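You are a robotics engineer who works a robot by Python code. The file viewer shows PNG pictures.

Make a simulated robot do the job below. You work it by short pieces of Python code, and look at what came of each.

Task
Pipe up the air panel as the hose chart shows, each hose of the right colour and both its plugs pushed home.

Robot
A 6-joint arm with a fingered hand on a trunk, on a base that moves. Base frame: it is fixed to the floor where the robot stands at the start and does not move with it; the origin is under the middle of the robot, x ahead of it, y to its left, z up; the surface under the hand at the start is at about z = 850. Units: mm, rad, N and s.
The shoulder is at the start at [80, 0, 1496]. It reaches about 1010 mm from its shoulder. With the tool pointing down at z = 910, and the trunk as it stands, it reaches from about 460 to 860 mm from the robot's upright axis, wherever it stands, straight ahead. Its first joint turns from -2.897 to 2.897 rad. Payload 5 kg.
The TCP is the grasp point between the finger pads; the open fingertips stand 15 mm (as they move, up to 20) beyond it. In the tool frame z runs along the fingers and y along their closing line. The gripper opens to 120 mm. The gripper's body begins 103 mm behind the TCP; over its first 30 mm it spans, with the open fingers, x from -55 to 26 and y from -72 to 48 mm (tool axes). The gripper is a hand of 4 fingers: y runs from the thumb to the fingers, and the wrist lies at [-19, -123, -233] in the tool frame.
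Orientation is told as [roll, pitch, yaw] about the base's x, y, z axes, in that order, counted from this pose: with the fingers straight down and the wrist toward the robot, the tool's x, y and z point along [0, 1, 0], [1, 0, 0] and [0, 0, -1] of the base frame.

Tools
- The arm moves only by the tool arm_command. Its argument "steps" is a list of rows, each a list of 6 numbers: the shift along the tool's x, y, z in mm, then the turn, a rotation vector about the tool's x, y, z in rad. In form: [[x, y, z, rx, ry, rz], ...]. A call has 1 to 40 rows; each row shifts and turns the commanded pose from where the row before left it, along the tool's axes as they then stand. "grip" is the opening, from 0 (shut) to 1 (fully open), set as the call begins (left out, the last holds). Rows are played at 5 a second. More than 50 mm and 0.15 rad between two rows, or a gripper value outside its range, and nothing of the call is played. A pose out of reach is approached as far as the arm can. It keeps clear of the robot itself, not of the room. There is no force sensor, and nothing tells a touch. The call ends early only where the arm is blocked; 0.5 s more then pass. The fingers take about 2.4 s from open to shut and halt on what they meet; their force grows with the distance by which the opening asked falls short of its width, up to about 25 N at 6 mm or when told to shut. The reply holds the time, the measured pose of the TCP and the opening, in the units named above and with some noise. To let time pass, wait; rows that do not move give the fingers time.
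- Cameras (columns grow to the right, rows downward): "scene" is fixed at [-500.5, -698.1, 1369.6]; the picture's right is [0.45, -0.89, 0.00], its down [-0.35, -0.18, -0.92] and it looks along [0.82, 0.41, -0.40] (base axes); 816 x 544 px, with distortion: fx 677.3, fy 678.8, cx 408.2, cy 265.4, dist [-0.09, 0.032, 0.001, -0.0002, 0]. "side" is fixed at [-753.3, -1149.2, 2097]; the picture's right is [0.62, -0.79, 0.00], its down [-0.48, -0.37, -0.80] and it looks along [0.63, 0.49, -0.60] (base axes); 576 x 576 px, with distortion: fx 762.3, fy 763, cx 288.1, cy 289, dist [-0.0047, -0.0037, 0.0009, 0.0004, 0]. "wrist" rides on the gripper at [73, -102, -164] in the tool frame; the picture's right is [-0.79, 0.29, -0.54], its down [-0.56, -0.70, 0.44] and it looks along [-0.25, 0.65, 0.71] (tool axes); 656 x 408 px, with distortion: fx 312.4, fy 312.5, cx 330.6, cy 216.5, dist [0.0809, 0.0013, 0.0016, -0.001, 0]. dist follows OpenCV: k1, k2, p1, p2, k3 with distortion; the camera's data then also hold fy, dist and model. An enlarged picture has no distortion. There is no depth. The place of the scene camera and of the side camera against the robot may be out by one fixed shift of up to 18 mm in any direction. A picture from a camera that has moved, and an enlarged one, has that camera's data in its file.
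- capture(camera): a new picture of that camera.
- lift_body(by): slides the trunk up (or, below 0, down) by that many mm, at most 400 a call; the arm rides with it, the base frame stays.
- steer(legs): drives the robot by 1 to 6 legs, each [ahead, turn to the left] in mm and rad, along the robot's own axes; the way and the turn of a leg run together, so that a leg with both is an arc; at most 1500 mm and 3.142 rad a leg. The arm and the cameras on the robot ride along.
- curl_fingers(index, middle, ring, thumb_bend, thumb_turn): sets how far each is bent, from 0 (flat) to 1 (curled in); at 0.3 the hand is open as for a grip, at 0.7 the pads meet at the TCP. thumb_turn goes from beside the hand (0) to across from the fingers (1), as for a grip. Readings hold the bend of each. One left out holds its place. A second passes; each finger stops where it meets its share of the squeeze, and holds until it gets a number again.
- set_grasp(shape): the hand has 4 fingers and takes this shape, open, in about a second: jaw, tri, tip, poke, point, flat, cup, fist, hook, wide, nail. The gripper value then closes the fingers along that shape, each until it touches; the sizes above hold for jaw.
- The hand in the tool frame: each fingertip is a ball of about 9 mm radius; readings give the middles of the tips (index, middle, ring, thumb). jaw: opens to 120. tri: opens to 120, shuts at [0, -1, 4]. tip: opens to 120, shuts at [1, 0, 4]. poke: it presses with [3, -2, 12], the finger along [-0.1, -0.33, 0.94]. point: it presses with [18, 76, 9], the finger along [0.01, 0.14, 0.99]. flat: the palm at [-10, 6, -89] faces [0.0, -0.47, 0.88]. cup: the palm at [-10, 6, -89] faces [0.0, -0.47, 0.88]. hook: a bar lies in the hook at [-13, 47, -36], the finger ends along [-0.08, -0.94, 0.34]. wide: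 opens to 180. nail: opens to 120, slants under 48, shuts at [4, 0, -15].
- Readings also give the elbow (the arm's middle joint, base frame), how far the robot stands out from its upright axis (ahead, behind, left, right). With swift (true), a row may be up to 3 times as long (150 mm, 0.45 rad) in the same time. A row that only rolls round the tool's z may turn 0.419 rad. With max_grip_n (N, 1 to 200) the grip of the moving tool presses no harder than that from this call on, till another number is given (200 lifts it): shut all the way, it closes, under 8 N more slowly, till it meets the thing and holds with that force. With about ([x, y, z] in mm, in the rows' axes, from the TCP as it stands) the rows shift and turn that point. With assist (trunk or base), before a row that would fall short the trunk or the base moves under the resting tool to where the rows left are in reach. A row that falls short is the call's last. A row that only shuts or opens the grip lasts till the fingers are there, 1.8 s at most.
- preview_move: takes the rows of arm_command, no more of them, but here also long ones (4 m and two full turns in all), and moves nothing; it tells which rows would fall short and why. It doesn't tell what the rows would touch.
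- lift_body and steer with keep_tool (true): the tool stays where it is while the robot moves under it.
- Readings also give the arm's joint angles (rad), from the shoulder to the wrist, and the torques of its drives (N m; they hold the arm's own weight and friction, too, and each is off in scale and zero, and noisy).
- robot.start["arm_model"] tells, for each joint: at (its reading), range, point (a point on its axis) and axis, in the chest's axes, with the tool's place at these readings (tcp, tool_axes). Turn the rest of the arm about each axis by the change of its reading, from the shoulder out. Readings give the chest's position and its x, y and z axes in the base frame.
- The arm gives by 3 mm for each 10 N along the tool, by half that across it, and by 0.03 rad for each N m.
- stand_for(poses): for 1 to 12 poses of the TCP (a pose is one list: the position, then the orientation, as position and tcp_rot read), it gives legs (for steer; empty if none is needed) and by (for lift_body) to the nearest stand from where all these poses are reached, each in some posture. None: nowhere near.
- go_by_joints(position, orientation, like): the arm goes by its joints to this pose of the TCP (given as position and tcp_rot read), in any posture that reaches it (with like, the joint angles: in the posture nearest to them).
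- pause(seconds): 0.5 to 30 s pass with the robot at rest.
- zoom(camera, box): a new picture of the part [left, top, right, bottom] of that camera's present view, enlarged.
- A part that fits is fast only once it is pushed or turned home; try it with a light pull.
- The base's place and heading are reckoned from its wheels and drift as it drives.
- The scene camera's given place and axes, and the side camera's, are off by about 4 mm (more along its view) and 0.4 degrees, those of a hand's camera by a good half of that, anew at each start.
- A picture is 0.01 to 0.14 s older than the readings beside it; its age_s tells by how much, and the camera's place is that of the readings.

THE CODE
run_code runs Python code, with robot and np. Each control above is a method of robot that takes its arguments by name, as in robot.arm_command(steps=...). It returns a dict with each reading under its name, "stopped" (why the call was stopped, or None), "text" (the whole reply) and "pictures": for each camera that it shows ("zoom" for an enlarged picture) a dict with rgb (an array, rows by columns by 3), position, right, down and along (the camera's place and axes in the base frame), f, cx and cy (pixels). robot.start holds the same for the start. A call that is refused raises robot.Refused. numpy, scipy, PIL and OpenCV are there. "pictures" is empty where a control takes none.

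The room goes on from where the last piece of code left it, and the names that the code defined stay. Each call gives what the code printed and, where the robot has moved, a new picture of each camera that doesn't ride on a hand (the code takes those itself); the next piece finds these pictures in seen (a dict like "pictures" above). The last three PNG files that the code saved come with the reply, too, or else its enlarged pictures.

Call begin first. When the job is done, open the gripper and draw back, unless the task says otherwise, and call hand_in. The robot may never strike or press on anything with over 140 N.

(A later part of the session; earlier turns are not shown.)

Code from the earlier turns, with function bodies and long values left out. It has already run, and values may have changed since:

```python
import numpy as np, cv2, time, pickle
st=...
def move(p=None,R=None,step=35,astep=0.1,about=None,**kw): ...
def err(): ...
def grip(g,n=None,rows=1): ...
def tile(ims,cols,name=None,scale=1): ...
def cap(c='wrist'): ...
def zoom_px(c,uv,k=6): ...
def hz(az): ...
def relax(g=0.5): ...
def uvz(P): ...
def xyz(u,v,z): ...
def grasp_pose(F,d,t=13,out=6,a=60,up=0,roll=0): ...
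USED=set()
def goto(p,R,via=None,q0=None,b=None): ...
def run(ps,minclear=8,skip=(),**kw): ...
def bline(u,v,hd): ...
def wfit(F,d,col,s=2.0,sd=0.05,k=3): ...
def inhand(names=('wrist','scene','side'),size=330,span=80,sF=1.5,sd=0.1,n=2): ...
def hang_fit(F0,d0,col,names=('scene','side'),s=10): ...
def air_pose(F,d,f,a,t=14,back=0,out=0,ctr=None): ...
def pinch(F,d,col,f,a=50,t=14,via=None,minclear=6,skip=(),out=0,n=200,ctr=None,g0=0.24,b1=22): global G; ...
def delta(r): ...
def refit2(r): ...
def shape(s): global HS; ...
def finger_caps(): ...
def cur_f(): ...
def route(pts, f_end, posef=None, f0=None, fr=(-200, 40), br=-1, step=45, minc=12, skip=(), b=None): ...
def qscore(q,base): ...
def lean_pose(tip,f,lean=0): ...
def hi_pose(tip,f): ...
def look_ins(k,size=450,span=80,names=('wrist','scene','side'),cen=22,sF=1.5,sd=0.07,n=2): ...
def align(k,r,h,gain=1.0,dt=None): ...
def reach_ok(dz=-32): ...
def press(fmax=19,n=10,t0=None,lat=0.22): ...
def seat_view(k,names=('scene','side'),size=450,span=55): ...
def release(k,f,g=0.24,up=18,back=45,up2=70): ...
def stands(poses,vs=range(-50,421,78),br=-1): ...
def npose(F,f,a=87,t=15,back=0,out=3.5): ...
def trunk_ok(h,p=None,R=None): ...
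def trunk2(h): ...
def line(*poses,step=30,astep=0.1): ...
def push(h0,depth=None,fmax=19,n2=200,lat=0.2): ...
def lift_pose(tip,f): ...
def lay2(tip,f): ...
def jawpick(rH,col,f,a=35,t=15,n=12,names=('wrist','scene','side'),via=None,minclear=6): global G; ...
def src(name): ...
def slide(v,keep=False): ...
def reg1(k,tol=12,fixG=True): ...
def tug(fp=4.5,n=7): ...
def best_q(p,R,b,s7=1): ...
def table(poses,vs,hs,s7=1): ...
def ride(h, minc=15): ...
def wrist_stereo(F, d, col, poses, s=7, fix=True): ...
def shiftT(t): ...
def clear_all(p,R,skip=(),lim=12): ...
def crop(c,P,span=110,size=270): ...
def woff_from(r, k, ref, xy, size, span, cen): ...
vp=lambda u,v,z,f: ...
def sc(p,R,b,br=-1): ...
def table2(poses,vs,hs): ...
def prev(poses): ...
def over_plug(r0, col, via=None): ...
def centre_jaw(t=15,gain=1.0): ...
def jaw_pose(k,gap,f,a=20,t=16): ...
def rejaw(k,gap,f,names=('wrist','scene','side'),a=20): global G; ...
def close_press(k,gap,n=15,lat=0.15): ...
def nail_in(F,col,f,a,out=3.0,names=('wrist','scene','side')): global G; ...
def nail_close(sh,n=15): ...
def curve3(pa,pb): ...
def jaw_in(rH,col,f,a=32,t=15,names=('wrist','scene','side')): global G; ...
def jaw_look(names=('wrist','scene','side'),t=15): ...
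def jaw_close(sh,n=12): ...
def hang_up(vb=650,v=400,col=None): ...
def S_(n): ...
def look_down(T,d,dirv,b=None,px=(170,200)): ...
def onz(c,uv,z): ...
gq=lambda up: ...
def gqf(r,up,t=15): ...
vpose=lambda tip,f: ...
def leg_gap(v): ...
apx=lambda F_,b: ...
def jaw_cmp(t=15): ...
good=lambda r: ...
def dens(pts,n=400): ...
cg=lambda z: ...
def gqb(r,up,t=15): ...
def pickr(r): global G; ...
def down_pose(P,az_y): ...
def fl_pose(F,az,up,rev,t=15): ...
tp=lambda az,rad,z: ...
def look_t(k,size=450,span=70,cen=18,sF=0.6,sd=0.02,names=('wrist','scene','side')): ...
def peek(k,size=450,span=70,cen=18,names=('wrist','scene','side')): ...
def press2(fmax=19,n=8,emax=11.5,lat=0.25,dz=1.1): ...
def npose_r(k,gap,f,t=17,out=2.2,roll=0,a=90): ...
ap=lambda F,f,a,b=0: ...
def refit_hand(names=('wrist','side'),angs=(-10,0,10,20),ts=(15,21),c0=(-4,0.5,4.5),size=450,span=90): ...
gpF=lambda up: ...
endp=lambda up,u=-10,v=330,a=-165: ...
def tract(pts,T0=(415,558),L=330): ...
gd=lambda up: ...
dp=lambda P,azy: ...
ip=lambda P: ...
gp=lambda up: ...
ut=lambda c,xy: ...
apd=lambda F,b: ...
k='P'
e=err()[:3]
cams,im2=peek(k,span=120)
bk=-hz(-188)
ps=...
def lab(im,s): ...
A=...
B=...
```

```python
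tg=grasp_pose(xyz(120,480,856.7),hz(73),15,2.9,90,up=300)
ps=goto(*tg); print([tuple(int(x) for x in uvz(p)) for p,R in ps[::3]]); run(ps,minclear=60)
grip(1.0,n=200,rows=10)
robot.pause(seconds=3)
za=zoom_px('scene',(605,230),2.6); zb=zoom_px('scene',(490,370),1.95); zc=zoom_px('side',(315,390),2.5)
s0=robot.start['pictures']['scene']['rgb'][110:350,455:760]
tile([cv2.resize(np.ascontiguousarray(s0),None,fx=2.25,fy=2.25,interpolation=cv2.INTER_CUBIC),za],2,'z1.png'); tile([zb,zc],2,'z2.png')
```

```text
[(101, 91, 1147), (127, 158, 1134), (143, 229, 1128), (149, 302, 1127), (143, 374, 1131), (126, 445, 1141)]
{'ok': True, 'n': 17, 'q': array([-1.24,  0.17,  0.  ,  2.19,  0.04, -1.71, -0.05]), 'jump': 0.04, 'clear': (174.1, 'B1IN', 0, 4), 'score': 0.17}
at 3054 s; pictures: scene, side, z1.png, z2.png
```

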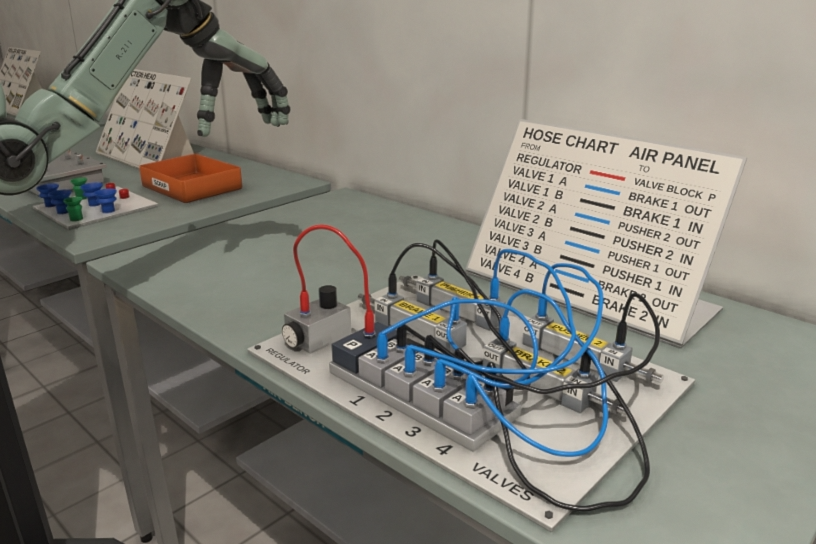

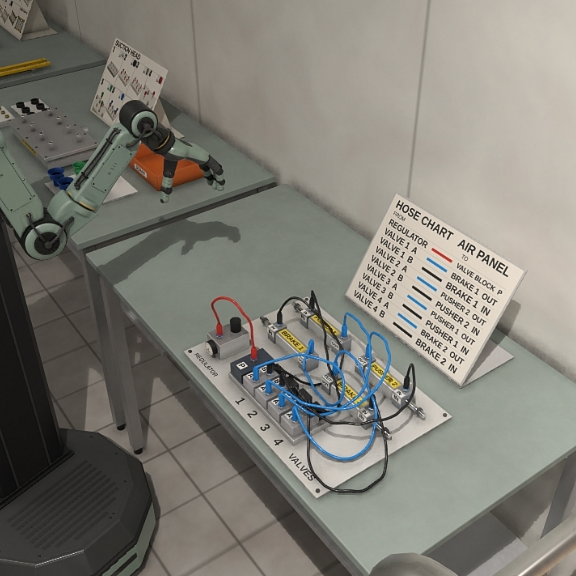

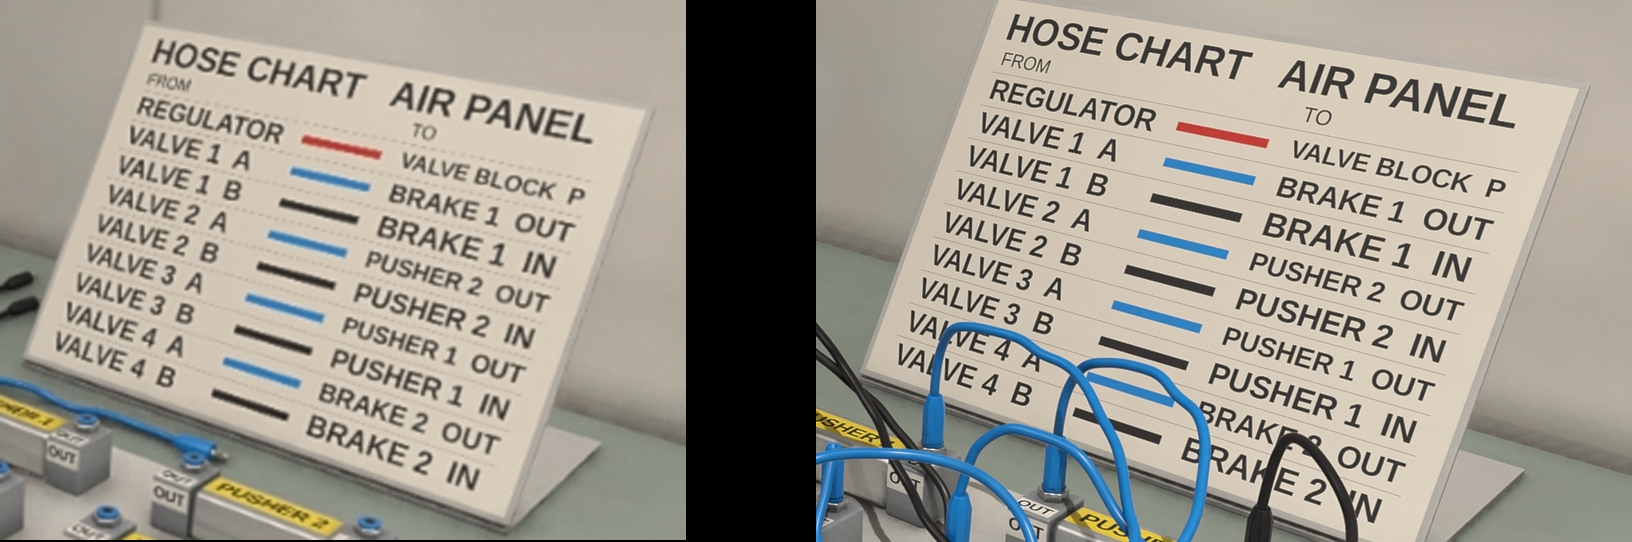

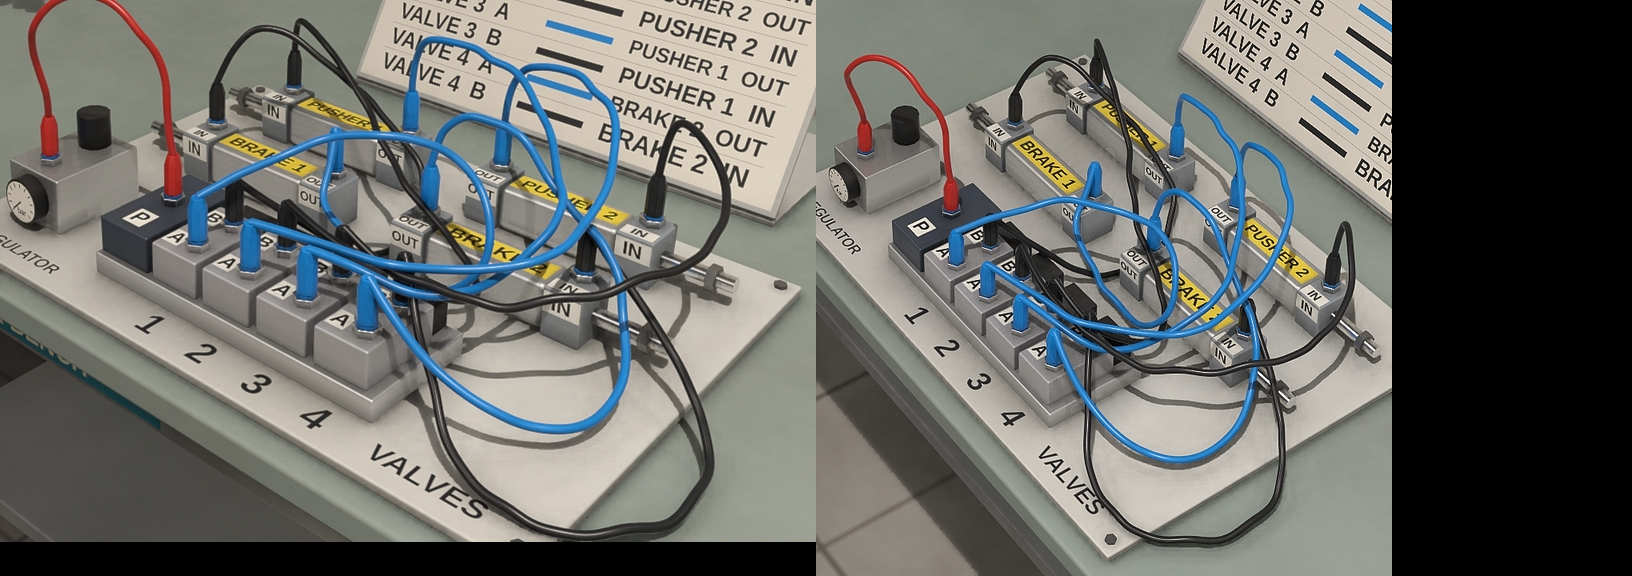

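```python
a=robot.start['pictures']['scene']['rgb']; b_=cap('scene')['rgb']
c=robot.start['pictures']['side']['rgb']; d_=cap('side')['rgb']
tile([a,b_,c,d_],2,'z1.png'); print(st.r['gripper_width'],uvz(st.p))
```

```text
117.9 [ 121.48  460.83 1144.46]
at 3054 s; pictures: z1.png
```

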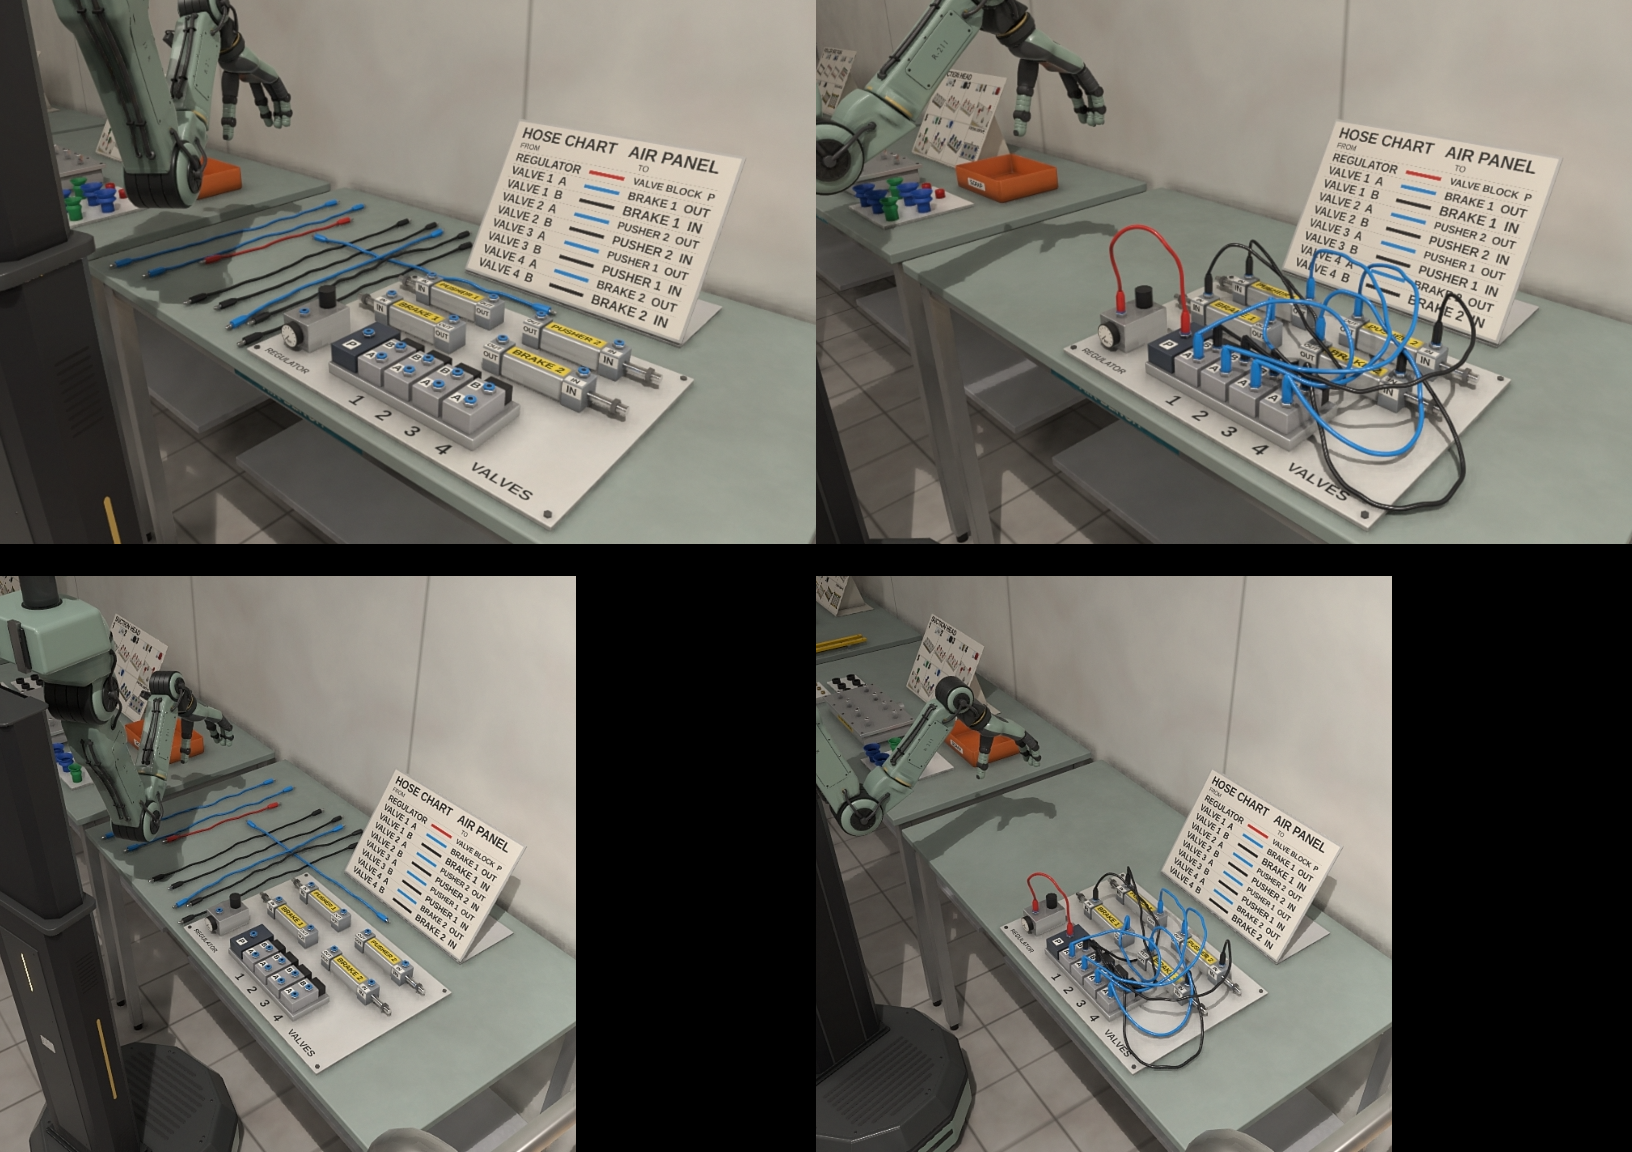

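Request:
hand_in()

```text
Handed in.
```

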